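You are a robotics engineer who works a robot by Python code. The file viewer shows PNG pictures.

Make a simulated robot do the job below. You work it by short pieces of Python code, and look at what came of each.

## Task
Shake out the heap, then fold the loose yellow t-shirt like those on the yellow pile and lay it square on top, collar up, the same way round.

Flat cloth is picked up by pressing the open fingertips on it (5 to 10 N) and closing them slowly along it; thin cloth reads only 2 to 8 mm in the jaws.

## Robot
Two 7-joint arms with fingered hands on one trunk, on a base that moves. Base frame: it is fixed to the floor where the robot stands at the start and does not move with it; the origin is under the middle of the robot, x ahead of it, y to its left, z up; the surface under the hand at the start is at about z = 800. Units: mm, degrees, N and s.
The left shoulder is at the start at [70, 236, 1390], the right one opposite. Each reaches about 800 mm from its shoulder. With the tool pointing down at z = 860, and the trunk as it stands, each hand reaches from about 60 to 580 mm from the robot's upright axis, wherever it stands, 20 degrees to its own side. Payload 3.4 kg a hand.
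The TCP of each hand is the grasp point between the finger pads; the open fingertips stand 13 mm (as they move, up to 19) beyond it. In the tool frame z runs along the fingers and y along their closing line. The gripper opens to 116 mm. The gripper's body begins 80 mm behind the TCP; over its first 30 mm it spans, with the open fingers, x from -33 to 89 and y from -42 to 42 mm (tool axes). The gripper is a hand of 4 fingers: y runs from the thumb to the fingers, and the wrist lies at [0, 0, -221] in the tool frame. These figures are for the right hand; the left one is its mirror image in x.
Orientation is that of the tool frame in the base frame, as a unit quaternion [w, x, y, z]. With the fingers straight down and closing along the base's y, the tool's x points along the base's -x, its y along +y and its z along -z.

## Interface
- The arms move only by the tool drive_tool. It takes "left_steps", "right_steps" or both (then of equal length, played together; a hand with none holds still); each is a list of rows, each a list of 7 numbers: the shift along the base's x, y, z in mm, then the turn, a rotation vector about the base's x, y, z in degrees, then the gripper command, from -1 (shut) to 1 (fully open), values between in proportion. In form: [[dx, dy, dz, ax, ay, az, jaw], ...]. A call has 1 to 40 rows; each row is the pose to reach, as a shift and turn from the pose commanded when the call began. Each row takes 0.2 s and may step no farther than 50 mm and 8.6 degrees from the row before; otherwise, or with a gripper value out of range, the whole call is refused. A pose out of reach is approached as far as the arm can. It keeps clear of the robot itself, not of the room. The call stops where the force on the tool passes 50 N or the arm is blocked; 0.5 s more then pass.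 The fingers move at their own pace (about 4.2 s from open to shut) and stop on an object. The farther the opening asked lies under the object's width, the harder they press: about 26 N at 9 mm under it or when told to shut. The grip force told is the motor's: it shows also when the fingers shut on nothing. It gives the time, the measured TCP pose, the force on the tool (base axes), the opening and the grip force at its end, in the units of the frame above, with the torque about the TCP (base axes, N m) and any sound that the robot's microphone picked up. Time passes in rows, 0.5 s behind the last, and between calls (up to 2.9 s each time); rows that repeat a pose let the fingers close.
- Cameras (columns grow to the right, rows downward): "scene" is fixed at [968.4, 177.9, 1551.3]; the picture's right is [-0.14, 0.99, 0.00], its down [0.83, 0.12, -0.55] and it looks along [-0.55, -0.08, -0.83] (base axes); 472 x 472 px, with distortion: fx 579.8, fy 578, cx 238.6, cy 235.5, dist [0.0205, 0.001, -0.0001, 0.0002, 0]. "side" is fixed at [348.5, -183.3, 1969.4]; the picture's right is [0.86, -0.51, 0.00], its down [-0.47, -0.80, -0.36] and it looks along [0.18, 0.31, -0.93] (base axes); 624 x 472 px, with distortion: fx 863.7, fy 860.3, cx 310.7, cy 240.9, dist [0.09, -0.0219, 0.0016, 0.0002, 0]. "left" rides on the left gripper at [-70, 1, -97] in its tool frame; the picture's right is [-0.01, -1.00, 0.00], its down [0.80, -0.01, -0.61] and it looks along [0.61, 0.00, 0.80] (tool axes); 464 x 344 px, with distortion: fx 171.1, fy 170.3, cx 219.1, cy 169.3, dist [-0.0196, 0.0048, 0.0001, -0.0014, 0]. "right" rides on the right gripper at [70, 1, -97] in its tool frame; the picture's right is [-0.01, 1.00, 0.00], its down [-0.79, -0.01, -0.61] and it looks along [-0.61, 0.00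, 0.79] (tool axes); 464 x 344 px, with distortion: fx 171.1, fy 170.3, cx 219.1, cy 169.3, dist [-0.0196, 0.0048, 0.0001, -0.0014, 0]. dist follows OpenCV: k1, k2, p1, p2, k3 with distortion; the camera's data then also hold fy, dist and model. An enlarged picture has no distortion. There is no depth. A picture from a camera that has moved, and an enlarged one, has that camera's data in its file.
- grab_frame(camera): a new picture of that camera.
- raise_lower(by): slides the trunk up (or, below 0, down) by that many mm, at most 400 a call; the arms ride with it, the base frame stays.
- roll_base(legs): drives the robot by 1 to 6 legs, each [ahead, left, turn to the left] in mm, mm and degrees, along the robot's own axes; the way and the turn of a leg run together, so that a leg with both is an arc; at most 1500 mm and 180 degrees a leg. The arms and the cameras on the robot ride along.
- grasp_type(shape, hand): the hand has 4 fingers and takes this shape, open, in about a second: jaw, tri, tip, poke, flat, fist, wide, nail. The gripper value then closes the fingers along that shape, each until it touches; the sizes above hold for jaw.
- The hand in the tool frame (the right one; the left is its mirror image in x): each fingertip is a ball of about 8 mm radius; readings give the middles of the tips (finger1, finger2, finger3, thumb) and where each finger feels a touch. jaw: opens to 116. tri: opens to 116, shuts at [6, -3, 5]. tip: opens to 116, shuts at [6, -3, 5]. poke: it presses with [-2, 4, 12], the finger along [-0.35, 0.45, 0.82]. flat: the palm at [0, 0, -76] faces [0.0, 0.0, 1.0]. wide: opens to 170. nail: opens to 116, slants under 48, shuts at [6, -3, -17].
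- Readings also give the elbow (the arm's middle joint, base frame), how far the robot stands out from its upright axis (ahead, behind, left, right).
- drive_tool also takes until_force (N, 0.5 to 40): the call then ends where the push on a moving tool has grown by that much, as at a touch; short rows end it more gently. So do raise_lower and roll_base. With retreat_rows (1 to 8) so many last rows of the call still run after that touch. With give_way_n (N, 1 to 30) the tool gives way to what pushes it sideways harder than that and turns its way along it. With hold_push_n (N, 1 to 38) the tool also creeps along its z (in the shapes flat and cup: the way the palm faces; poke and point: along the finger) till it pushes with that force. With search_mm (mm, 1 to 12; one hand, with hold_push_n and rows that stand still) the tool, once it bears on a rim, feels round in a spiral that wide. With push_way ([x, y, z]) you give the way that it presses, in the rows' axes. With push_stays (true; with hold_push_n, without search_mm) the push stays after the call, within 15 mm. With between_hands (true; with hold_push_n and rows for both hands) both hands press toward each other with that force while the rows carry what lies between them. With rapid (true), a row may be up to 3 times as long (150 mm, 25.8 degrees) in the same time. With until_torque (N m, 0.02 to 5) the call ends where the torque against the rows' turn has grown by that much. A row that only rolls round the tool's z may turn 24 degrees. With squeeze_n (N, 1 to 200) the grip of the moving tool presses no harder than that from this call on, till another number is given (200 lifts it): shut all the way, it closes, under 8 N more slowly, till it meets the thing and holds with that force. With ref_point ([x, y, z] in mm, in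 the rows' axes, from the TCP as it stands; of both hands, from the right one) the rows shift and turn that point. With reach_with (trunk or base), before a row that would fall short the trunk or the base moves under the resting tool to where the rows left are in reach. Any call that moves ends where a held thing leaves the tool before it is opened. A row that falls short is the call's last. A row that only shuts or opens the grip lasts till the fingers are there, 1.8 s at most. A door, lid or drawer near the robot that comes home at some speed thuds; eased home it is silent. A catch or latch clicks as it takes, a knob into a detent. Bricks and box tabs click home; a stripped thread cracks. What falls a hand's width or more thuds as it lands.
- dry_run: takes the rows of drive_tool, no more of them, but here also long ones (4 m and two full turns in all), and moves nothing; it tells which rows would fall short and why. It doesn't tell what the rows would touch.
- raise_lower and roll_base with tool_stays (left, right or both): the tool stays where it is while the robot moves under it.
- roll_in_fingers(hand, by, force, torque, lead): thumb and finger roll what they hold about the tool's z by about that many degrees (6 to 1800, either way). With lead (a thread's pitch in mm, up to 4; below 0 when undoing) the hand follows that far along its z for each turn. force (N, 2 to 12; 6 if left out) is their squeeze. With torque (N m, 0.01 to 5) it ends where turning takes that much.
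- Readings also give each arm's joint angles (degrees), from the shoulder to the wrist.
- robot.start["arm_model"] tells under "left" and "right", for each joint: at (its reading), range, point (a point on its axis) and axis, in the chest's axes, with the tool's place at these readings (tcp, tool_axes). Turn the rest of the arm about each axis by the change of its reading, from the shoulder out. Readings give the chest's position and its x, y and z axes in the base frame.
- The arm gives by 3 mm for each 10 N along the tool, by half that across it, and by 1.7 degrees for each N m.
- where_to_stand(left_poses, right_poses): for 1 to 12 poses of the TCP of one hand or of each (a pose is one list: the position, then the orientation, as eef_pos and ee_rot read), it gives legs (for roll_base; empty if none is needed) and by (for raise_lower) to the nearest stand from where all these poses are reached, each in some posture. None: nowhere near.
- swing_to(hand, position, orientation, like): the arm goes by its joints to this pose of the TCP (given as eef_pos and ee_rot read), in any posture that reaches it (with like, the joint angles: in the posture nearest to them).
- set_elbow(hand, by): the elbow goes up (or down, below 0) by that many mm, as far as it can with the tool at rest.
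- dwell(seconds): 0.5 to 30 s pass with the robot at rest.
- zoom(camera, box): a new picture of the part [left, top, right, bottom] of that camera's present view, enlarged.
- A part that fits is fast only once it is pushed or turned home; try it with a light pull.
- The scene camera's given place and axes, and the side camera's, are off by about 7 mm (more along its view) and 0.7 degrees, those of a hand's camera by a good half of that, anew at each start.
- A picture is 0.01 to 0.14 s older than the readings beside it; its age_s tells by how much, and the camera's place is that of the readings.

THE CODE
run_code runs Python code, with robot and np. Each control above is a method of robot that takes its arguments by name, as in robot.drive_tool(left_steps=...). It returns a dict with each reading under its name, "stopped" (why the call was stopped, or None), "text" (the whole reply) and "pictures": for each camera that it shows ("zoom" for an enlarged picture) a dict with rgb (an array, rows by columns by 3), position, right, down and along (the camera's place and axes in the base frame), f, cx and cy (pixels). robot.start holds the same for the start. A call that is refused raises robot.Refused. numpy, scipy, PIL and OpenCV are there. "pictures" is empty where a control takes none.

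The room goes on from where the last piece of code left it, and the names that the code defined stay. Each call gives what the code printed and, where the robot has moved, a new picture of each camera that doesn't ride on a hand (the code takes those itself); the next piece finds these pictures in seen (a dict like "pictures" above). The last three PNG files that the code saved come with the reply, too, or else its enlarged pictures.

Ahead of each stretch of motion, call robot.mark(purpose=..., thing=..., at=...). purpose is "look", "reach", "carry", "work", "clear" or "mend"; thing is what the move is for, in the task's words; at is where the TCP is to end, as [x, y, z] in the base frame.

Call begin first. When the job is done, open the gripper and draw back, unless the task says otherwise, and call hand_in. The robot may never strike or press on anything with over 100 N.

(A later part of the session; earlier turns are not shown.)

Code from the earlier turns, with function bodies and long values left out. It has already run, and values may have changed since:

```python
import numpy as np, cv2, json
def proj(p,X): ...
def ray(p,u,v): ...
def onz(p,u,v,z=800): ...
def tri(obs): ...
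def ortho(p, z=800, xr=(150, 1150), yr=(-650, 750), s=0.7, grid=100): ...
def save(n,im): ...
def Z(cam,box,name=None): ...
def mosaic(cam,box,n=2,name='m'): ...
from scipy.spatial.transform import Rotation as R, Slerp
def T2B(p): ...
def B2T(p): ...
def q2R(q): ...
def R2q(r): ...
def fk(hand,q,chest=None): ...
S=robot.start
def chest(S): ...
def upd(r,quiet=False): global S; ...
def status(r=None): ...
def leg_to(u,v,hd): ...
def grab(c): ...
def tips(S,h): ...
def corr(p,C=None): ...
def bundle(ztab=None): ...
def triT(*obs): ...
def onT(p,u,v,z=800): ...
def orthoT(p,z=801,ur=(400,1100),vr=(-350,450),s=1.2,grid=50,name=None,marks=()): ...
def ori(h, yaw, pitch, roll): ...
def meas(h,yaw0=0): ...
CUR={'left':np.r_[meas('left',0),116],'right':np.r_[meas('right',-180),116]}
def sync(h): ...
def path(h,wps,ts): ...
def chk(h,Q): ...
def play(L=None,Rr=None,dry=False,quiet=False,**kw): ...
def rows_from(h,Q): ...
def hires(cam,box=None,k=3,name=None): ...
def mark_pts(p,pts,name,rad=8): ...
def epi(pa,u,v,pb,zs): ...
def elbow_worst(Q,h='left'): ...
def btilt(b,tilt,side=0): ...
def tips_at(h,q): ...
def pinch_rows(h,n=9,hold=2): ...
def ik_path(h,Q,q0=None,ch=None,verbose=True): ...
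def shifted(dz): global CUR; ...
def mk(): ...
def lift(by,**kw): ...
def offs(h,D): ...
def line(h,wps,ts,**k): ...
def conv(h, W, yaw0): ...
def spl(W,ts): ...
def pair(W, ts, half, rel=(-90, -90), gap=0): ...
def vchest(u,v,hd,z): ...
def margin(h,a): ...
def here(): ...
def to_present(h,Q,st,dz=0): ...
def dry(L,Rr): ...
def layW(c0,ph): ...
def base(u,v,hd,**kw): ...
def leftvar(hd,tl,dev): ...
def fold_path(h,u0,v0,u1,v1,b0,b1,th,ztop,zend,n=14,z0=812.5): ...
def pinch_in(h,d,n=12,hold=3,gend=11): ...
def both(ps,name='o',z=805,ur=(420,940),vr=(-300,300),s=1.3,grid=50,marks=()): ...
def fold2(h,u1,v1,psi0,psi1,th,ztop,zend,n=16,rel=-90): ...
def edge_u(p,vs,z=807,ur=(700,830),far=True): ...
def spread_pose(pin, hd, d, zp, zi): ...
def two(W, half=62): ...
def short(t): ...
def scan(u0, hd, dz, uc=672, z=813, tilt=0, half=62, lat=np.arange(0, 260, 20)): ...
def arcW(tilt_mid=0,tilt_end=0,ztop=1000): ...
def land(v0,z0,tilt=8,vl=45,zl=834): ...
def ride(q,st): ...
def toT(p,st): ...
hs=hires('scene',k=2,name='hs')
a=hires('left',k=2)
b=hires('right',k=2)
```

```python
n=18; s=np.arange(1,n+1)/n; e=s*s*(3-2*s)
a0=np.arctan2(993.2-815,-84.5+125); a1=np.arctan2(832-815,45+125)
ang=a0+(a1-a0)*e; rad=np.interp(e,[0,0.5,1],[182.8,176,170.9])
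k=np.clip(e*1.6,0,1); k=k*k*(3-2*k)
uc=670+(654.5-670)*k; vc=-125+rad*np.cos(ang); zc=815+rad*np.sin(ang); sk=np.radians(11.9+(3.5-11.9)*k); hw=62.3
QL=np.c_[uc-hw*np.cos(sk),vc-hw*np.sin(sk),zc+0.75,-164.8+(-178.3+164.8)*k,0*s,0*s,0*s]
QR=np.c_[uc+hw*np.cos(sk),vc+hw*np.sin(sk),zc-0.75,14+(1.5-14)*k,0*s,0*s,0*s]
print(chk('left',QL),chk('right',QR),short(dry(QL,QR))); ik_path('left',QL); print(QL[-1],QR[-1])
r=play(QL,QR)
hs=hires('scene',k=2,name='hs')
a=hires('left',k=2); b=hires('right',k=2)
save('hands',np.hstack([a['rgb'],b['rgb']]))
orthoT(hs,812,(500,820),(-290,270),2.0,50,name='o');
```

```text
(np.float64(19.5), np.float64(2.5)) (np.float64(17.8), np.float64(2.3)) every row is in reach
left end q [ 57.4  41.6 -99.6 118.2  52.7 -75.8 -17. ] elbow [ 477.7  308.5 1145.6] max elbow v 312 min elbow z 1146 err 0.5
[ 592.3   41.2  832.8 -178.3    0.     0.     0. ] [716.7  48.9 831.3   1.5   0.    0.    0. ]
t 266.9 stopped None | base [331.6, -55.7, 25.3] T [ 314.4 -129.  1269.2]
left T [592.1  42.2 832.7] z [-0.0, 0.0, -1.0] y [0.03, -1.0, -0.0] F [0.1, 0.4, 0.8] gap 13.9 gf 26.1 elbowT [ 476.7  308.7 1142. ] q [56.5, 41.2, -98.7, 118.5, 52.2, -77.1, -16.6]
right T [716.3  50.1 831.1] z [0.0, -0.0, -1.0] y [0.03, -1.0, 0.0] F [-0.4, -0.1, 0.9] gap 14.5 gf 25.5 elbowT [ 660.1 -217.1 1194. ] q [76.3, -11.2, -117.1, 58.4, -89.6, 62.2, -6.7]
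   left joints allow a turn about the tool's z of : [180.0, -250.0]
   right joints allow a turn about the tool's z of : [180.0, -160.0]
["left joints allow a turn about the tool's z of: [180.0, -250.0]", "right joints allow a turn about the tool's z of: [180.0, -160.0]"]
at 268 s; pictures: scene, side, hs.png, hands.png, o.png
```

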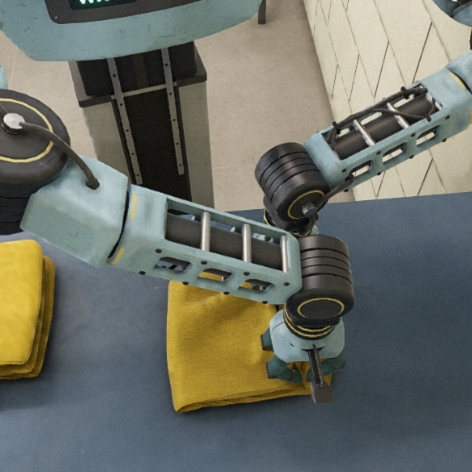

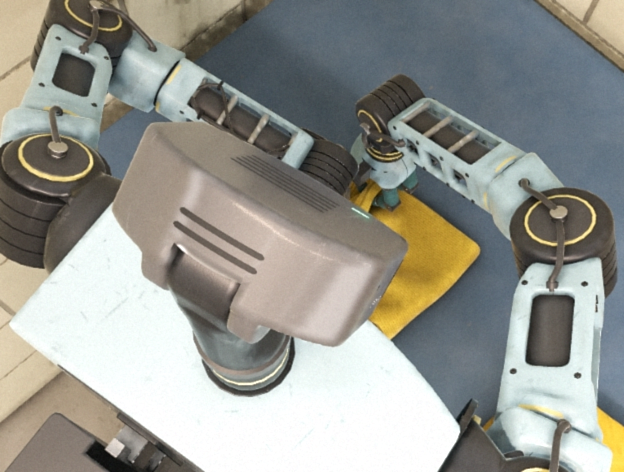

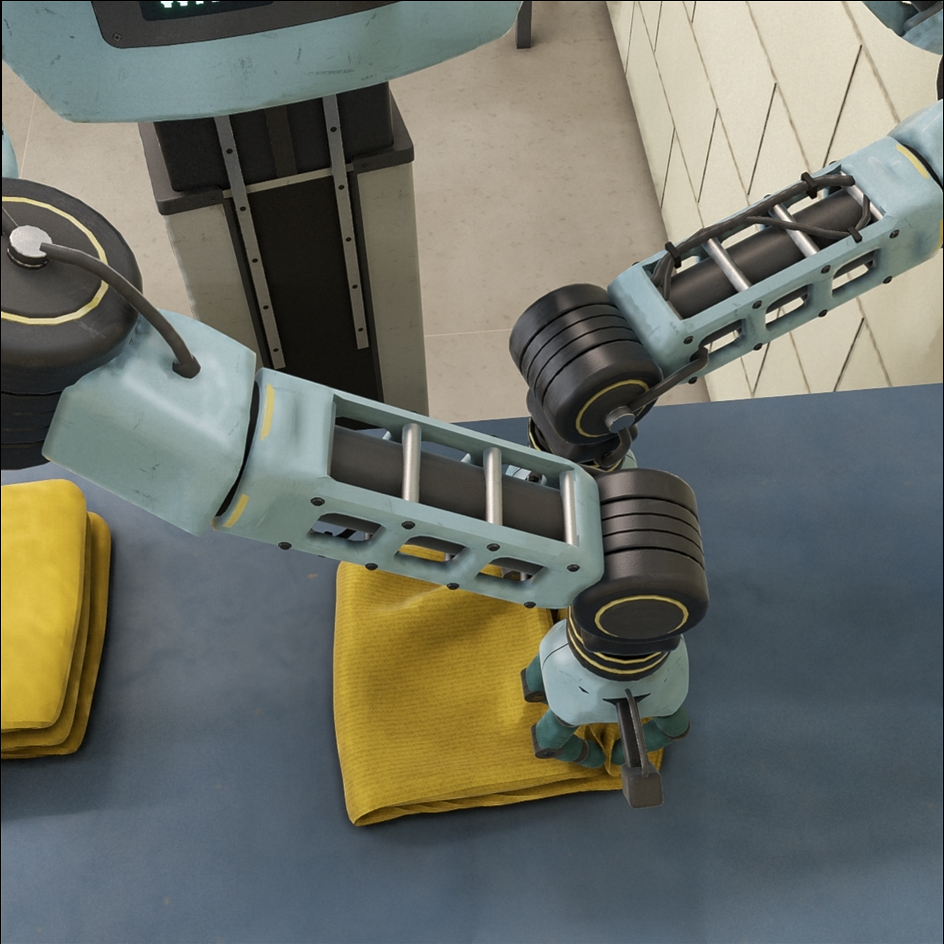

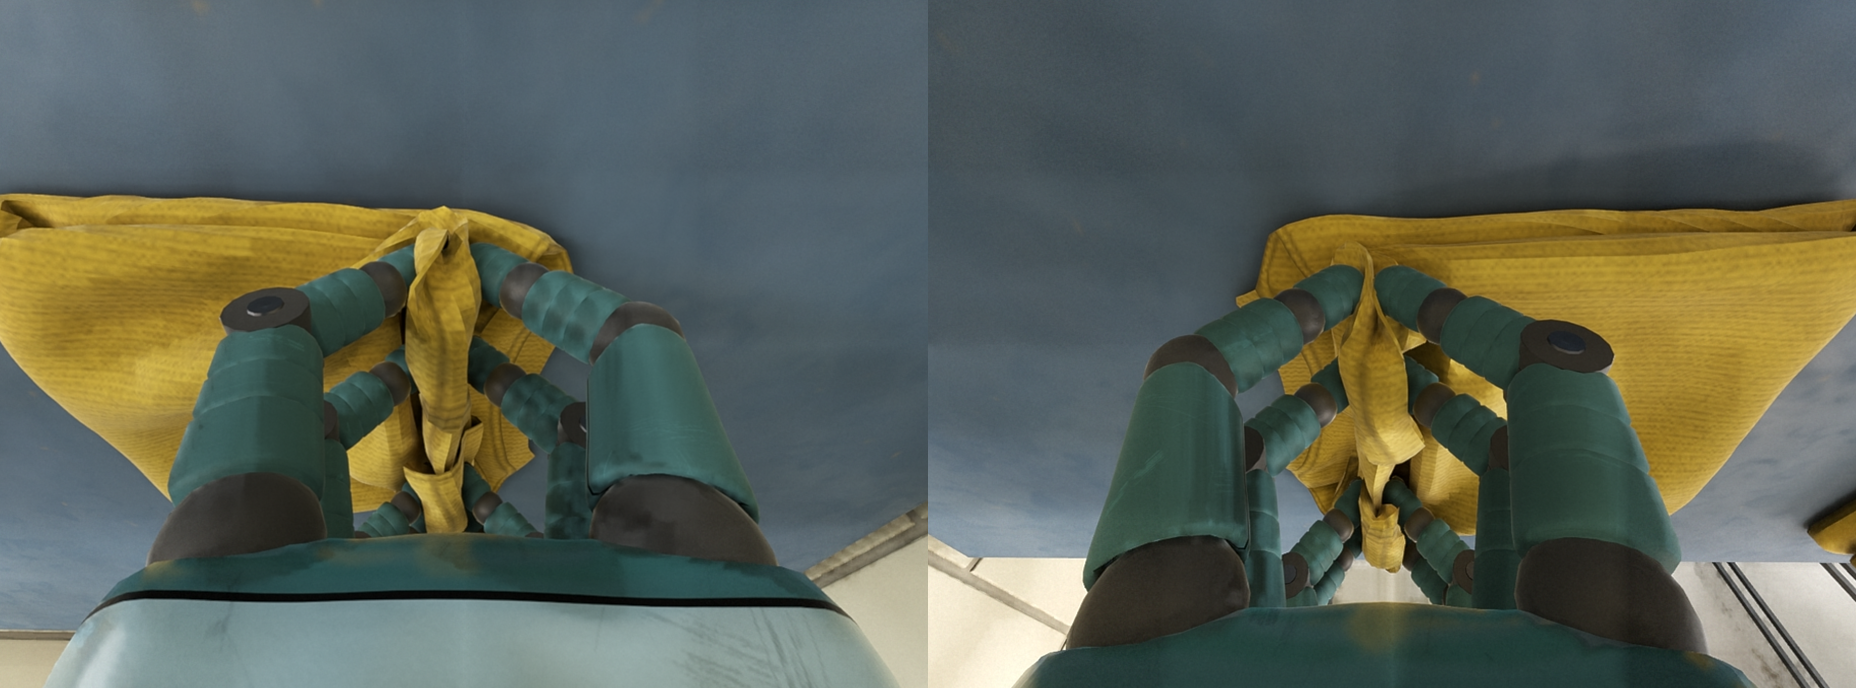

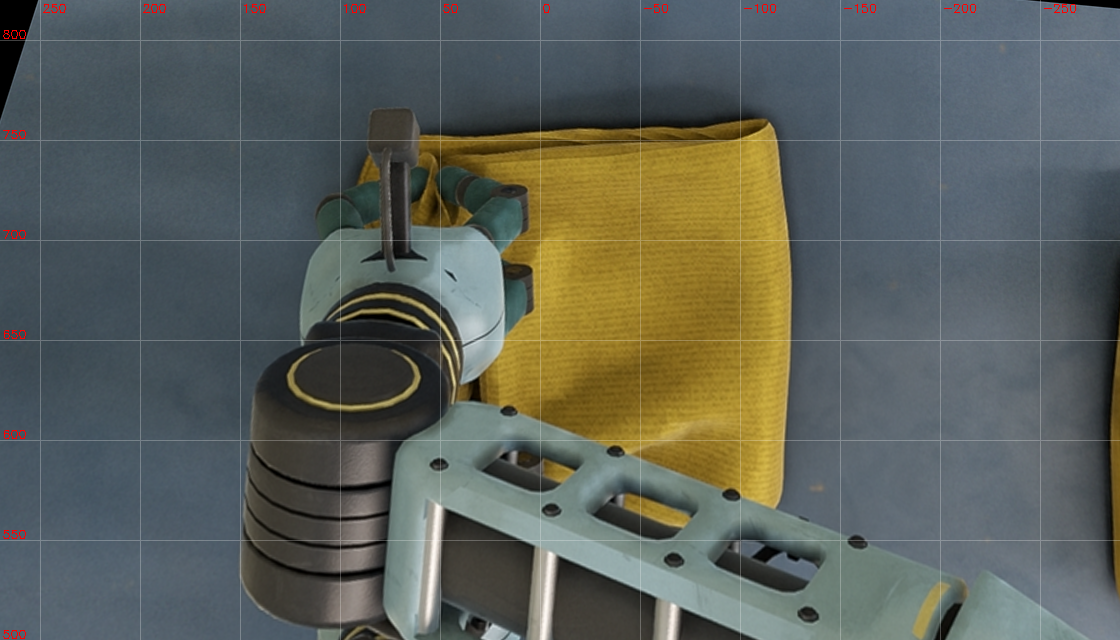

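```python
cL,cR=CUR['left'].copy(),CUR['right'].copy()
def rel2(D):
    # D rows: du,dv,dz,tilt(+ = fingers toward -v),gap ; about the present poses, hands upright
    out=[]
    for h,rb in(('left',-90),('right',90)):
        c=CUR[h]; out.append(conv(h,[[c[0]+d[0],c[1]+d[1],c[2]+d[2],c[3]-rb,d[3],rb,d[4]] for d in D],c[3]))
    return out
D=spl([[0,0,0,0,14],[0,9,1,-2,30],[0,36,5,-9,44],[0,44,38,-11,46]],[4,10,16])
QL,QR=rel2(D); print(chk('left',QL),chk('right',QR),short(dry(QL,QR))); ik_path('left',QL)
for i in [3,6,9,12,15]: print(np.round(tips_at('left',QL[i])[[0,2]]).tolist())
robot.mark(purpose='clear',thing='yellow t-shirt, hem',at=T2B(QL[-1,:3]).tolist())
r=play(QL,QR)
hs=hires('scene',box=[140,230,400,440],k=4,name='hs')
a=hires('left',k=2); b=hires('right',k=2)
save('hands',np.hstack([a['rgb'],b['rgb']]))
```

```text
(np.float64(8.0), np.float64(1.4)) (np.float64(8.0), np.float64(1.4)) every row is in reach
left end q [ 62.   42.8 -98.8 122.6  54.1 -89.5 -15.5] elbow [ 481.9  316.9 1161.9] max elbow v 317 min elbow z 1142 err 0.1
[[612.0, 28.0, 829.0], [573.0, 73.0, 831.0]]
[[612.0, 38.0, 828.0], [573.0, 91.0, 834.0]]
[[612.0, 49.0, 829.0], [572.0, 107.0, 838.0]]
[[612.0, 54.0, 846.0], [572.0, 113.0, 857.0]]
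[[612.0, 56.0, 861.0], [572.0, 116.0, 873.0]]
t 274.6 stopped None | base [331.6, -55.7, 25.3] T [ 314.7 -129.  1268.3]
left T [592.1  86.2 870.5] z [-0.0, 0.19, -0.98] y [0.03, -0.98, -0.19] F [-0.1, 0.2, -2.0] gap 45.2 gf 0.1 elbowT [ 482.8  317.5 1164. ] q [62.9, 43.1, -99.8, 123.6, 54.2, -89.2, -14.5]
right T [716.4  93.9 868.9] z [-0.01, 0.19, -0.98] y [0.03, -0.98, -0.19] F [-0.4, -0.2, -0.9] gap 45.4 gf 0.0 elbowT [ 669.2 -226.3 1207. ] q [79.0, -8.6, -112.1, 63.3, -89.7, 56.1, -5.9]
   left joints allow a turn about the tool's z of : [170.0, -220.0]
   right joints allow a turn about the tool's z of : [180.0, -160.0]
["left joints allow a turn about the tool's z of: [170.0, -220.0]", "right joints allow a turn about the tool's z of: [180.0, -160.0]"]
at 275 s; pictures: scene, side, hs.png, hands.png
```

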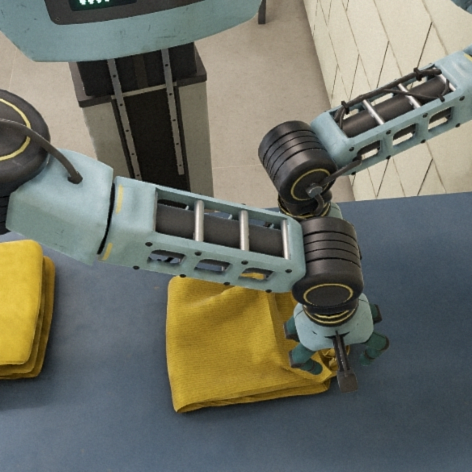

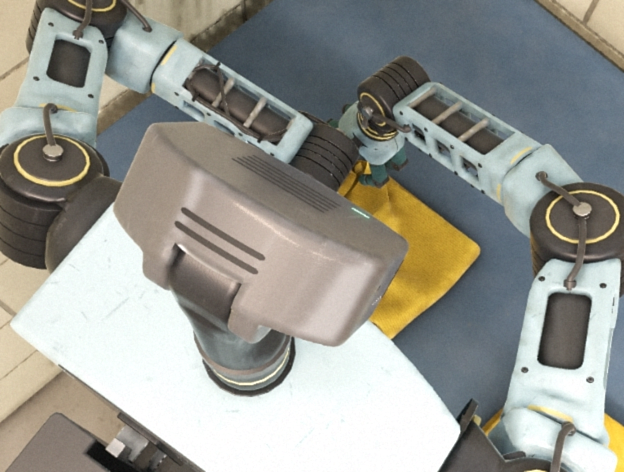

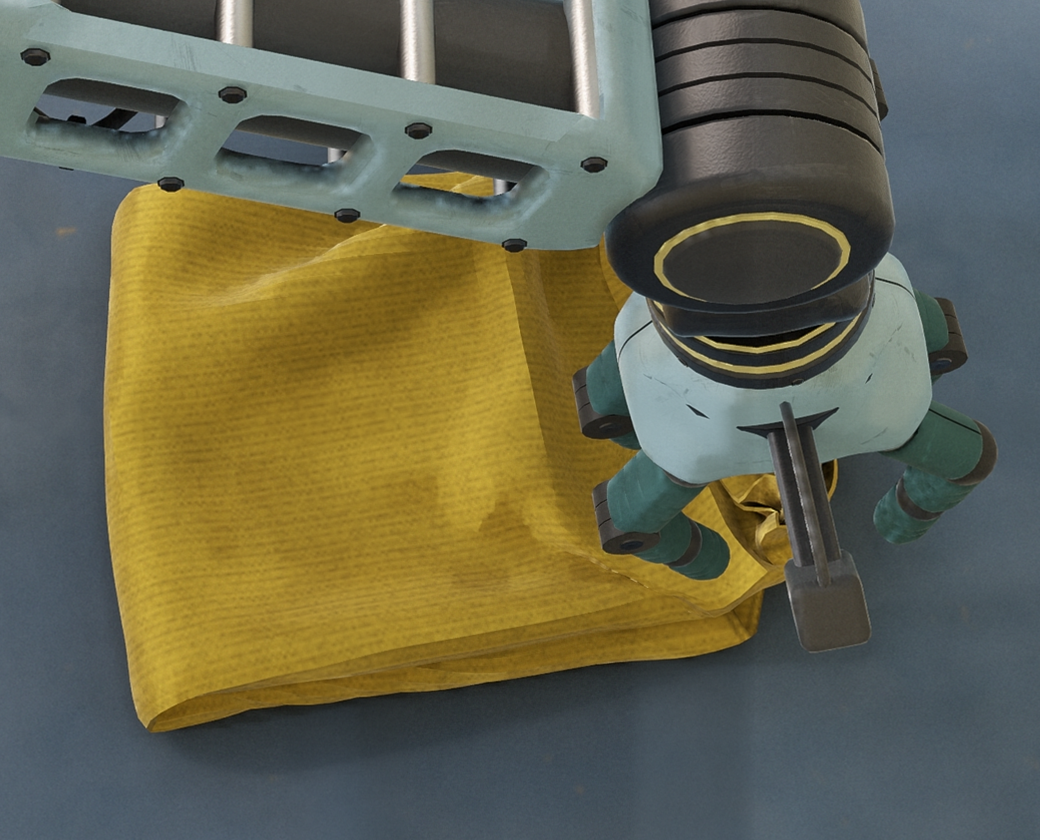

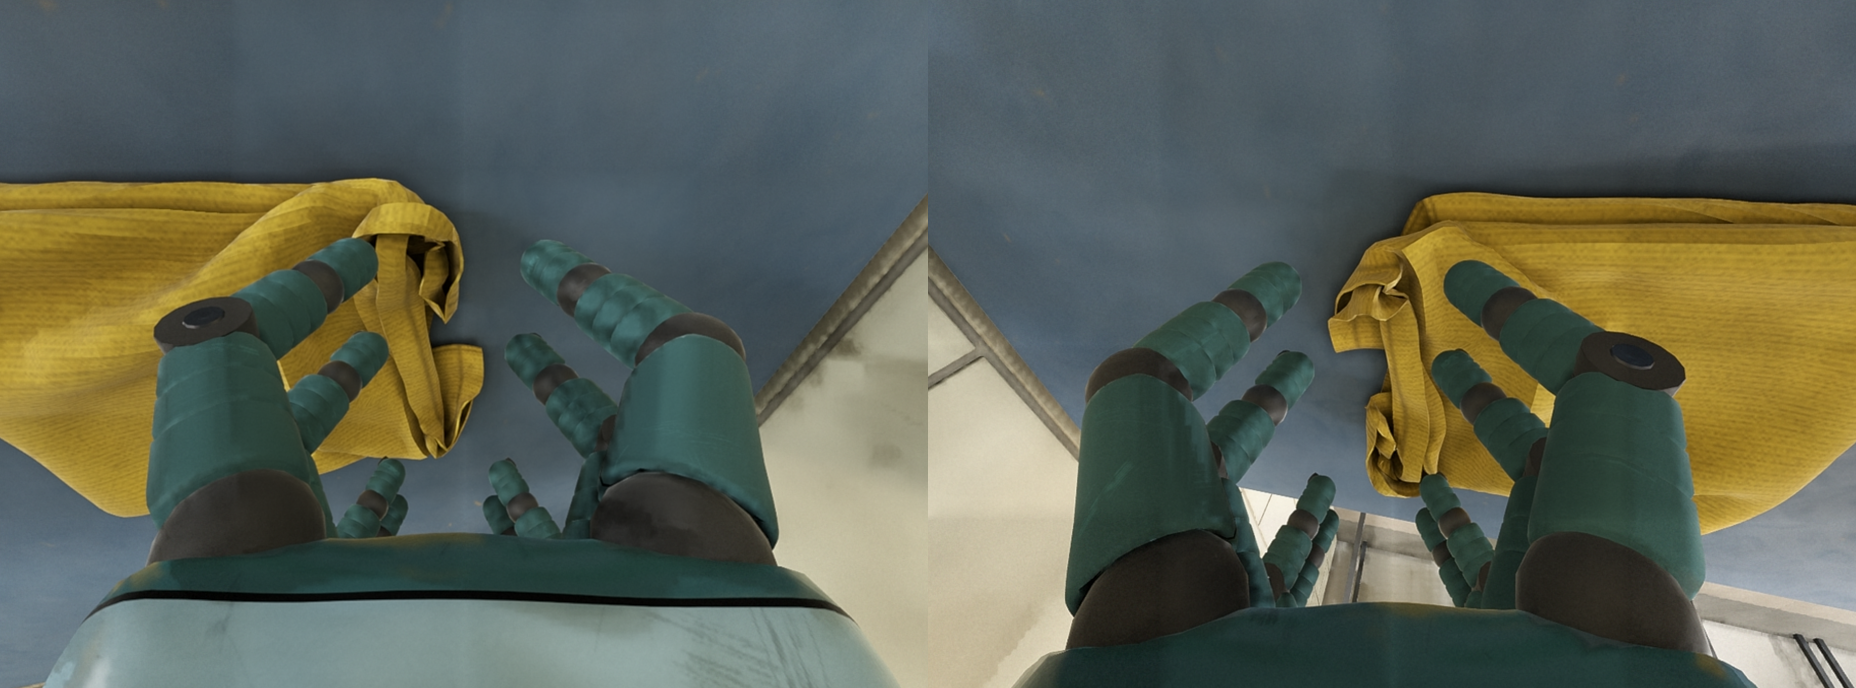

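```python
a=hires('left',box=[130,70,270,250],k=6); b=hires('right',box=[170,80,310,260],k=6)
save('ab',np.hstack([a['rgb'],b['rgb']]))
print(status())
```

```text
t 274.6 stopped None | base [331.6, -55.7, 25.3] T [ 314.7 -129.  1268.3]
left T [592.1  86.2 870.5] z [-0.0, 0.19, -0.98] y [0.03, -0.98, -0.19] F [-0.1, 0.2, -2.0] gap 45.2 gf 0.1 elbowT [ 482.8  317.5 1164. ] q [62.9, 43.1, -99.8, 123.6, 54.2, -89.2, -14.5]
right T [716.4  93.9 868.9] z [-0.01, 0.19, -0.98] y [0.03, -0.98, -0.19] F [-0.4, -0.2, -0.9] gap 45.4 gf 0.0 elbowT [ 669.2 -226.3 1207. ] q [79.0, -8.6, -112.1, 63.3, -89.7, 56.1, -5.9]
   left joints allow a turn about the tool's z of : [170.0, -220.0]
   right joints allow a turn about the tool's z of : [180.0, -160.0]
   left_mean force : [1.36, -2.16, 8.03]
   right_mean force : [0.49, -2.31, 7.73]
   stopped in row 5 (left hand) : the force on the tool changed by as much as was asked; the commanded pose now lies on the row's line, as far along as the tool got
   left_touch : [None, [23.0, 7.9, 11.6], None, None]
   stopped in row 5 (right hand) : the force on the tool changed by as much as was asked; the commanded pose now lies on the row's line, as far along as the tool got
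   right hand out of reach, approached as far as the arm can : row 16 (row 16: the arm is stretched; short by 4.0 mm and 1.0 degrees)
   left hand out of reach, approached as far as the arm can : row 1
None
at 275 s; pictures: ab.png
```

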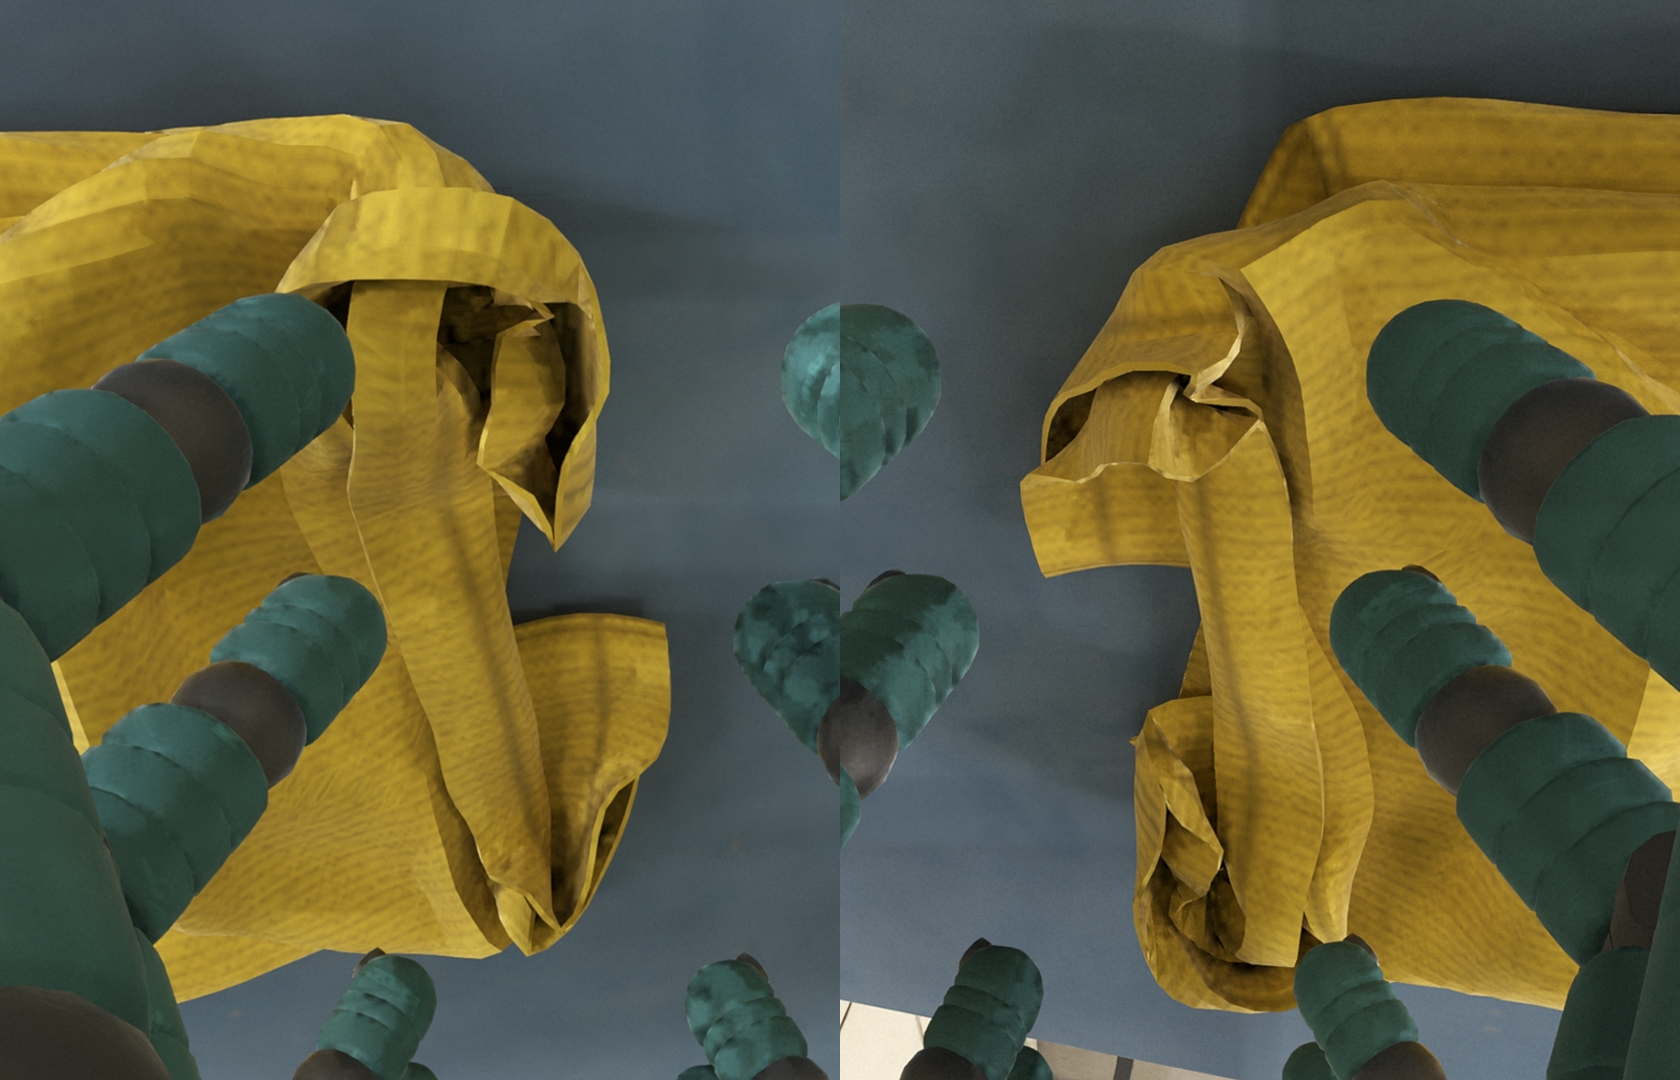

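```python
print('near flap corner',triT((a,556,550),(b,312,712)),triT((a,556,550),(b,294,740)))
print('far flap corner',triT((a,666,622),(b,203,577)),triT((a,668,725),(b,183,482)))
print('far cup',triT((a,528,955),(b,403,320)),triT((a,500,885),(b,420,420)))
print('near cup',triT((a,440,280),(b,400,968)),triT((a,480,462),(b,382,865)))
print('band',triT((a,350,285),(b,458,965)),triT((a,352,500),(b,482,800)),triT((a,430,730),(b,460,600)))
print('crest',triT((a,50,660),(b,800,700)))
for z in (830,840,850): print(z,onT(a,350,500,z),onT(a,285,480,z),onT(a,495,500,z),onT(b,520,760,z),onT(b,465,450,z))
print('scene crest',onT(hs,515,300,830),onT(hs,540,450,830))
```

```text
near flap corner (array([629. ,  98.6, 819.7]), array([2.5, 2.5])) (array([625.8,  99.4, 824.6]), array([4.5, 4.5]))
far flap corner (array([654.4, 123.3, 811.7]), array([2., 2.])) (array([679.6, 125.4, 815.5]), array([1.7, 1.7]))
far cup (array([724.7,  90.1, 835.4]), array([1.4, 1.4])) (array([706.4,  85.5, 829.9]), array([0.3, 0.3]))
near cup (array([573. ,  75.4, 839.6]), array([0.9, 0.9])) (array([601.9,  81.7, 834.4]), array([1.3, 1.3]))
band (array([574.2,  63.8, 837.2]), array([0.1, 0.1])) (array([613.7,  63.1, 823.2]), array([1.3, 1.3])) (array([666.3,  74. , 822.5]), array([1.1, 1.1]))
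crest (array([646.7,   9.3, 815.2]), array([1.1, 1.1]))
830 [609.6  61.5 830. ] [605.5  52.5 830. ] [611.3  83.4 830. ] [635.4  59.8 830. ] [702.2  78.  830. ]
840 [603.4  61.5 840. ] [599.6  53.1 840. ] [604.9  81.7 840. ] [646.8  61.3 840. ] [708.5  78.2 840. ]
850 [597.2  61.5 850. ] [593.7  53.8 850. ] [598.6  80.1 850. ] [658.2  62.9 850. ] [714.9  78.3 850. ]
scene crest [628.6  19.3 830. ] [684.6  21.  830. ]
at 275 s; pictures: none, as the robot has not moved
```

```python
def spread_v(h,u,vpin,d,zp,zi,sk=2):
    # pin on the -v side, moving tips toward +v; zp, zi tip bottoms (measured heights)
    t=np.arcsin((zi-zp)/d); return [u-np.radians(sk)*d/2,vpin+d/2*np.cos(t)-4.5*np.sin(t),(zp+zi)/2+8+4.5*np.cos(t),sk-90,-np.degrees(t),-90 if h=='left' else 90,d-16]
Q={}
for h,u,vp,d1 in(('left',592,10,108),('right',716.5,26,104)):
    ds=np.linspace(30,d1,16); SP=np.array([spread_v(h,u,vp,d,807.5,z) for d,z in zip(ds,np.interp(ds,[30,70,108],[809.5,809,807.5]))])
    c=CUR[h]; w0=[c[0],c[1],c[2],SP[0][3],-11,SP[0][5],45]; h0=SP[0].copy(); h0[2]=858
    Q[h]=conv(h,np.vstack([spl([w0,h0,SP[0]],[7,13]),SP[1:]]),c[3]); print(c,Q[h][0],chk(h,Q[h]))
    for i in (3,6,12,20,27): print(h,i,np.round(tips_at(h,Q[h][i])[[0,2]]-[0,0,8.5]).tolist())
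print(short(dry(Q['left'],Q['right']))); ik_path('left',Q['left']);
```

```text
[ 592.3   85.2  870.8 -178.3   -0.3   11.    46. ] [ 592.3   81.9  870.4 -178.    -0.4   10.6   43.3] (np.float64(13.1), np.float64(1.5))
left 3 [[612.0, 29.0, 851.0], [572.0, 69.0, 856.0]]
left 6 [[611.0, 11.0, 845.0], [572.0, 39.0, 847.0]]
left 12 [[611.0, 11.0, 807.0], [572.0, 39.0, 809.0]]
left 20 [[611.0, 11.0, 807.0], [571.0, 81.0, 809.0]]
left 27 [[611.0, 11.0, 808.0], [569.0, 117.0, 808.0]]
[716.7  92.9 869.3   1.5  -0.3  11.   46. ] [716.6  90.  868.9   2.   -0.4  10.6  43.3] (np.float64(11.2), np.float64(1.5))
right 3 [[736.0, 41.0, 850.0], [697.0, 82.0, 855.0]]
right 6 [[735.0, 27.0, 845.0], [696.0, 55.0, 847.0]]
right 12 [[735.0, 27.0, 807.0], [696.0, 55.0, 809.0]]
right 20 [[735.0, 27.0, 807.0], [695.0, 95.0, 809.0]]
right 27 [[735.0, 27.0, 807.0], [694.0, 129.0, 808.0]]
every row is in reach
left end q [  56.9   44.9 -100.5  117.5   51.9  -73.   -19.4] elbow [ 465.   321.2 1147. ] max elbow v 321 min elbow z 1130 err 0.2
at 275 s; pictures: scene, side
```

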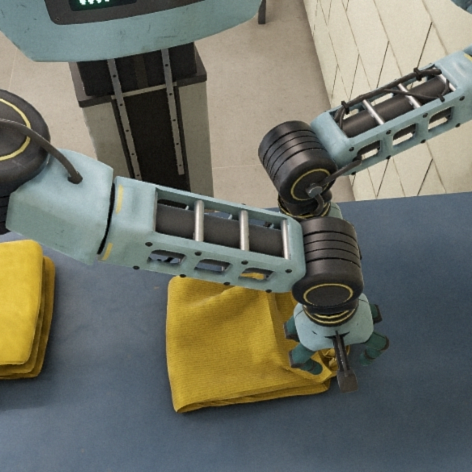

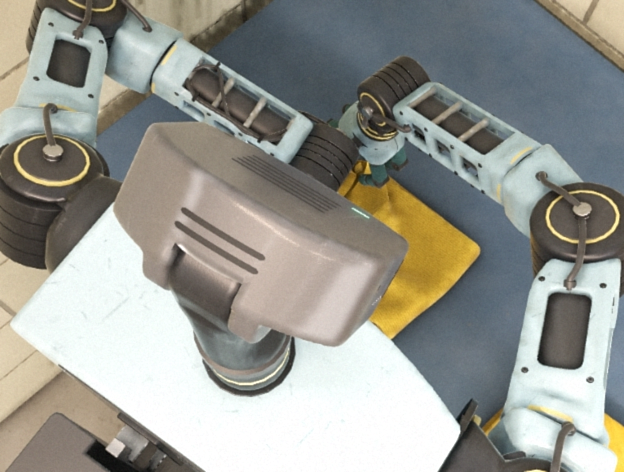

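```python
Q['left'][7:,2]+=np.r_[np.linspace(0,1.5,6),np.linspace(1.5,0,15)]
robot.mark(purpose='work',thing='yellow t-shirt, smooth the hem',at=T2B(Q['left'][-1,:3]).tolist())
r=play(Q['left'][:13],Q['right'][:13])
for h in ('left','right'): print(np.round([B2T(t) for t in tips(S,h)],1).tolist())
a=hires('left',k=2); b=hires('right',k=2)
save('hands',np.hstack([a['rgb'],b['rgb']]))
```

```text
t 277.8 stopped None | base [331.6, -55.7, 25.3] T [ 313.9 -129.9 1268.4]
left T [591.3  24.6 823.5] z [-0.0, 0.06, -1.0] y [0.03, -1.0, -0.06] F [0.2, 0.1, 2.7] gap 13.6 gf 0.1 elbowT [ 494.   286.2 1130. ] q [56.0, 34.8, -100.1, 115.2, 50.3, -80.9, -12.7]
right T [715.4  41.2 822.5] z [0.0, 0.06, -1.0] y [0.04, -1.0, -0.06] F [0.2, -1.0, 4.9] gap 13.9 gf 0.0 elbowT [ 670.7 -238.  1191. ] q [76.1, -6.4, -117.2, 64.2, -91.9, 57.5, -5.4]
   left joints allow a turn about the tool's z of : [180.0, -250.0]
   right joints allow a turn about the tool's z of : [180.0, -160.0]
["left joints allow a turn about the tool's z of: [180.0, -250.0]", "right joints allow a turn about the tool's z of: [180.0, -160.0]"]
[[572.2, 9.2, 817.9], [610.5, 11.8, 818.2], [609.7, 40.8, 820.6], [571.8, 39.0, 819.9]]
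[[735.1, 27.9, 817.9], [696.9, 25.6, 817.5], [695.9, 55.9, 818.9], [734.0, 57.6, 819.0]]
at 278 s; pictures: scene, side, hands.png
```

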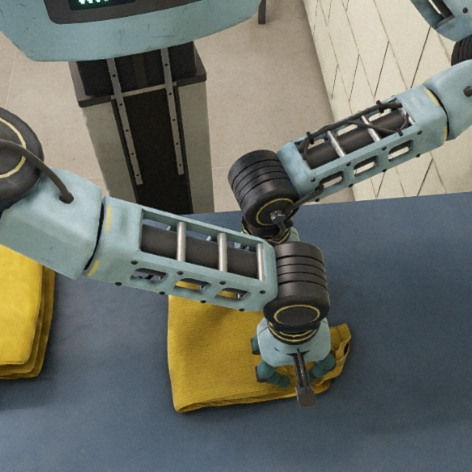

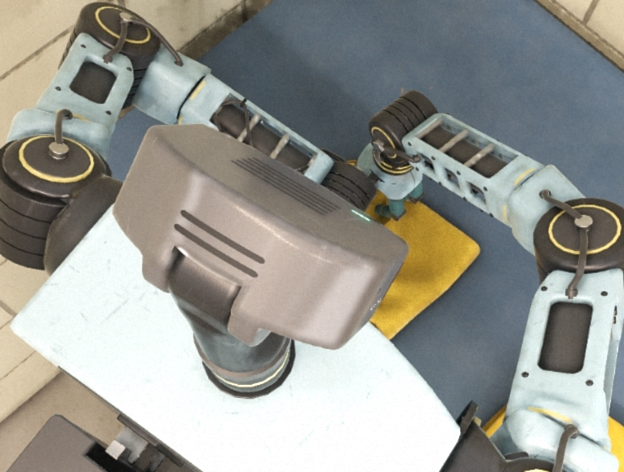

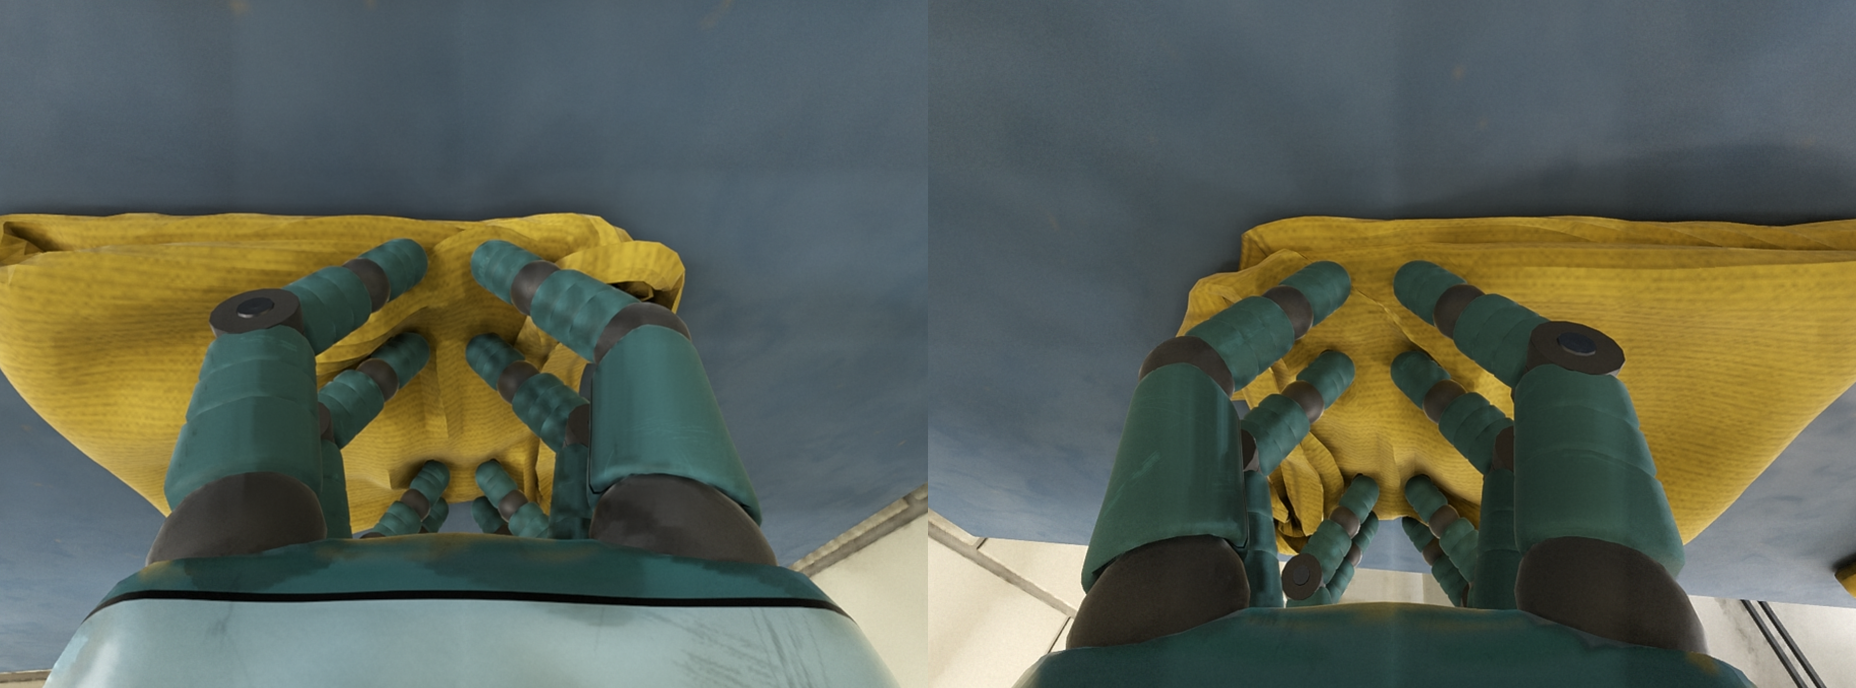

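```python
r=play(Q['left'][13:],Q['right'][13:])
for h in ('left','right'): print(np.round([B2T(t) for t in tips(S,h)],1).tolist())
a=hires('left',k=2); b=hires('right',k=2)
save('hands',np.hstack([a['rgb'],b['rgb']]))
hs=hires('scene',box=[140,230,400,440],k=4,name='hs')
```

```text
t 281.4 stopped None | base [331.6, -55.7, 25.3] T [ 314.1 -129.1 1269.3]
left T [589.6  64.8 820.8] z [-0.0, -0.01, -1.0] y [0.04, -1.0, 0.01] F [0.2, -1.0, 1.6] gap 93.3 gf 0.1 elbowT [ 463.3  322.  1148. ] q [56.7, 45.3, -100.5, 118.2, 51.6, -72.9, -18.9]
right T [714.3  78.2 820.5] z [-0.0, -0.0, -1.0] y [0.04, -1.0, 0.0] F [0.2, -1.1, 1.8] gap 89.2 gf 0.0 elbowT [ 631.6 -184.8 1176. ] q [71.0, -19.5, -116.0, 43.3, -88.6, 63.9, -13.3]
   left joints allow a turn about the tool's z of : [170.0, -260.0]
   right joints allow a turn about the tool's z of : [180.0, -150.0]
["left joints allow a turn about the tool's z of: [170.0, -260.0]", "right joints allow a turn about the tool's z of: [180.0, -150.0]"]
[[572.4, 5.8, 816.9], [611.3, 7.0, 816.4], [607.0, 119.7, 815.5], [568.4, 117.5, 815.6]]
[[735.1, 23.1, 816.4], [697.7, 21.5, 817.0], [694.2, 128.7, 815.1], [731.8, 130.6, 815.6]]
at 281 s; pictures: scene, side, hands.png, hs.png
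```

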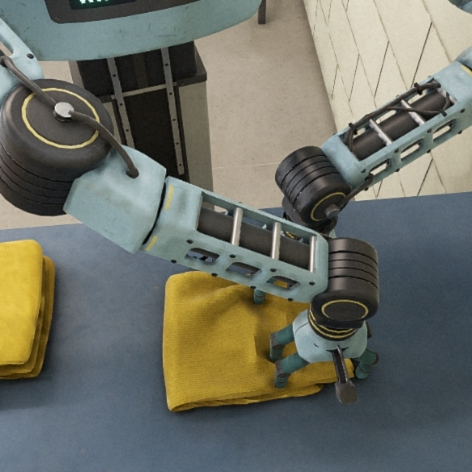

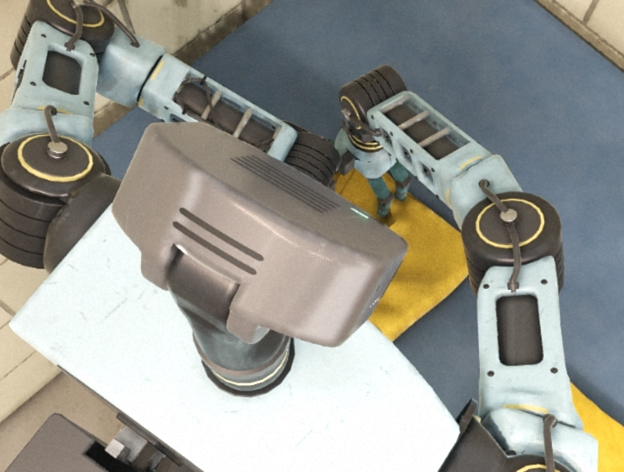

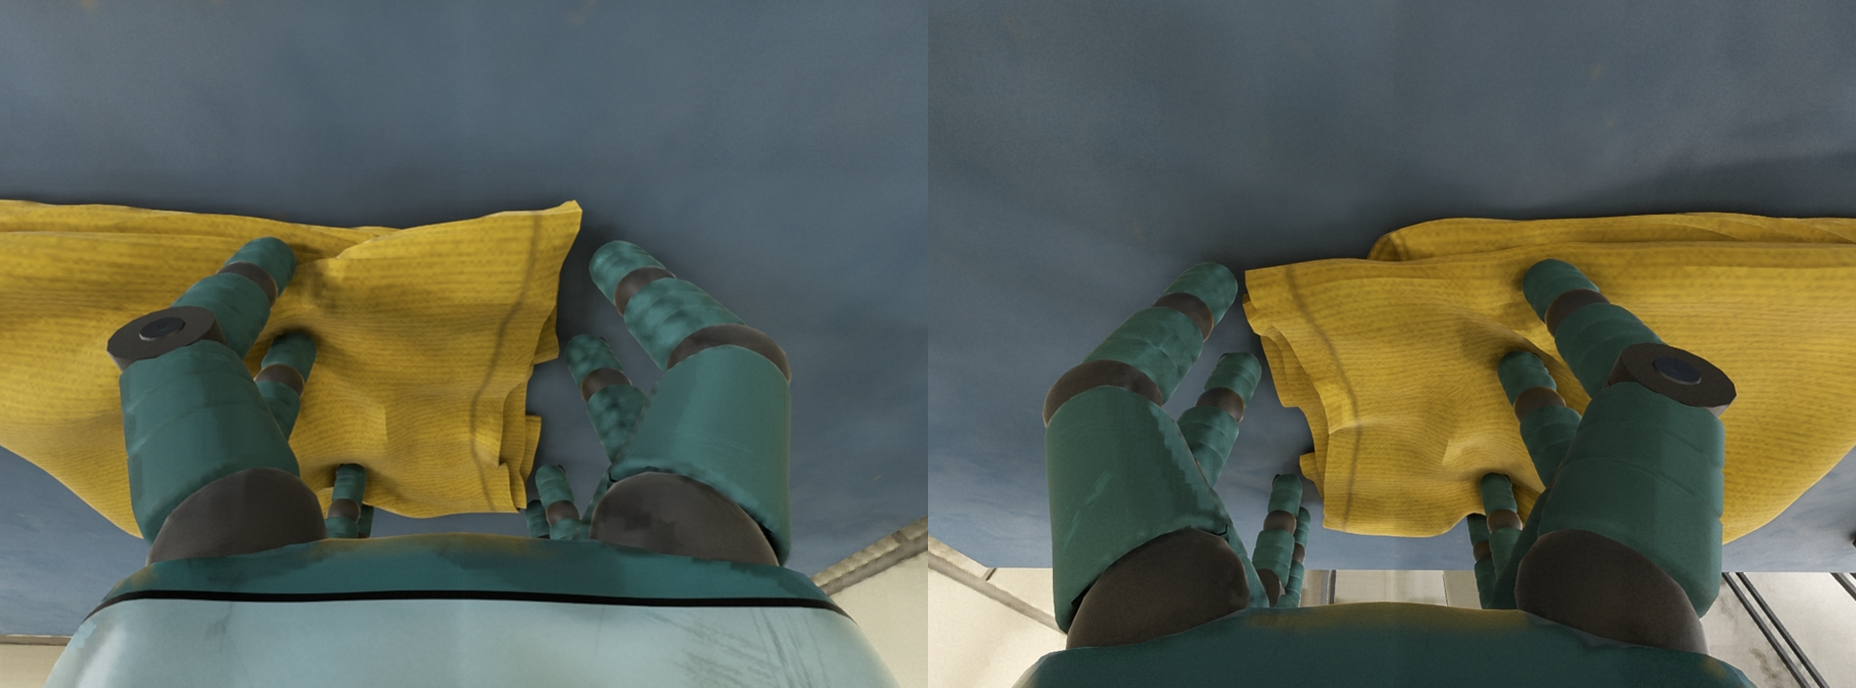

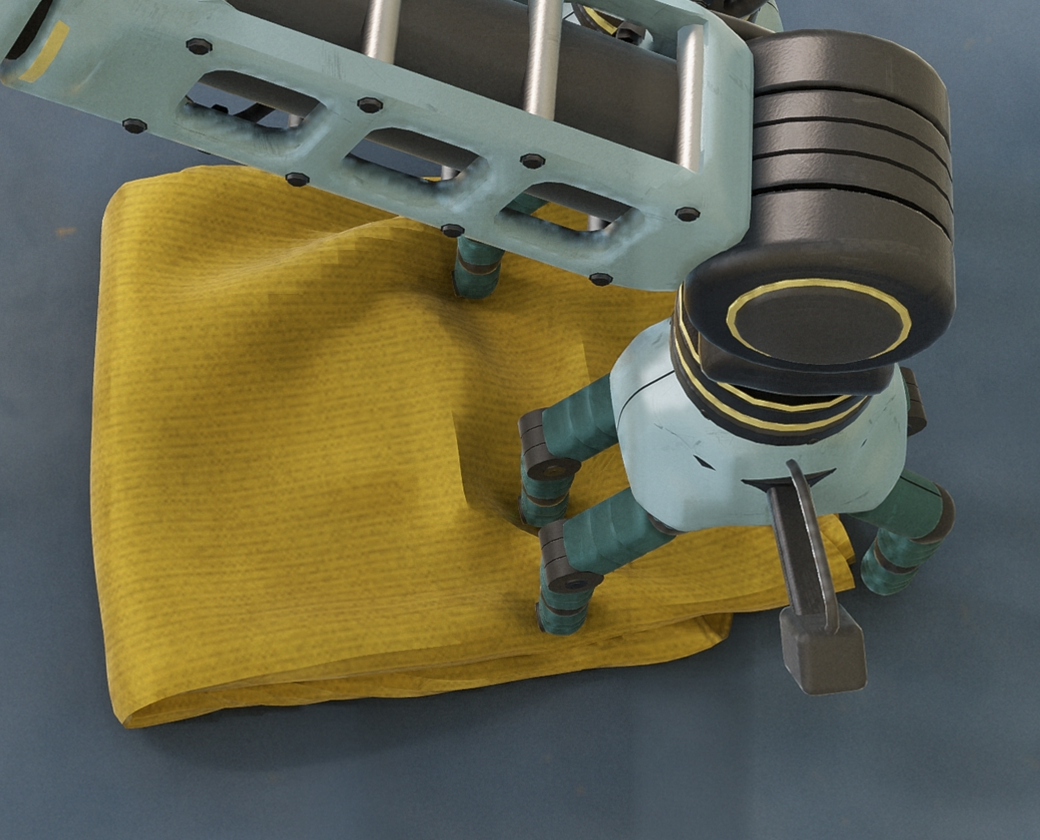

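```python
print('hem',[onT(a,*p,806).round().tolist() for p in [(580,205),(556,355),(525,420),(540,420)]],[onT(b,*p,806).round().tolist() for p in [(318,271),(352,402),(392,480)]],'shoulder',onT(b,450,237,808),onT(hs,730,640,808))
print('fold',[onT(hs,*p,816).round().tolist() for p in [(107,205),(95,350),(92,500),(103,640),(125,722)]])
c=CUR['left']; QL=path('left',[[c[0],c[1]-2,848,None,0,0,88],[594,-20,868,-178,0,0,58],[597,-98,858,-178,0,0,36]],[4,11,18])
c=CUR['right']; QR=path('right',[[c[0],c[1]-2,848,None,0,0,85],[719,-10,868,2,0,0,58],[721.5,-95,858,2,0,0,36]],[4,11,18])
print(chk('left',QL),short(dry(QL,QR)))
robot.mark(purpose='reach',thing='folded yellow t-shirt, fold end',at=T2B([597,-122,817]).tolist())
r=play(QL,QR)
a=hires('left',k=2); b=hires('right',k=2)
save('hands',np.hstack([a['rgb'],b['rgb']]))
hs=hires('scene',box=[140,230,400,440],k=4,name='hs')
orthoT(hs,810,(520,800),(-180,160),3.0,20,name='o');
```

```text
hem [[554.0, 102.0, 806.0], [615.0, 110.0, 806.0], [657.0, 105.0, 806.0], [656.0, 113.0, 806.0]] [[728.0, 124.0, 806.0], [661.0, 120.0, 806.0], [593.0, 106.0, 806.0]] shoulder [742.4  78.  808. ] [747.3  76.7 808. ]
fold [[569.0, -122.0, 816.0], [627.0, -128.0, 816.0], [682.0, -130.0, 816.0], [731.0, -127.0, 816.0], [758.0, -121.0, 816.0]]
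(np.float64(15.5), np.float64(0.0)) every row is in reach
t 286.4 stopped None | base [331.6, -55.7, 25.3] T [ 315.  -130.5 1269.3]
left T [596.8 -97.4 857.9] z [-0.0, 0.0, -1.0] y [0.04, -1.0, -0.0] F [-0.1, 0.6, 0.3] gap 35.5 gf 0.1 elbowT [ 541.9  200.2 1116. ] q [56.6, 14.1, -97.1, 107.5, 54.4, -86.3, -3.3]
right T [720.8 -93.6 857.5] z [-0.0, 0.0, -1.0] y [0.04, -1.0, -0.0] F [-0.3, -0.5, -0.1] gap 35.5 gf 0.1 elbowT [ 704.5 -349.4 1246. ] q [88.3, 17.8, -122.5, 96.5, -96.1, 57.4, 1.1]
   left joints allow a turn about the tool's z of : [180.0, -220.0]
   right joints allow a turn about the tool's z of : [170.0, -170.0]
["left joints allow a turn about the tool's z of: [180.0, -220.0]", "right joints allow a turn about the tool's z of: [170.0, -170.0]"]
at 286 s; pictures: scene, side, hands.png, hs.png, o.png
```

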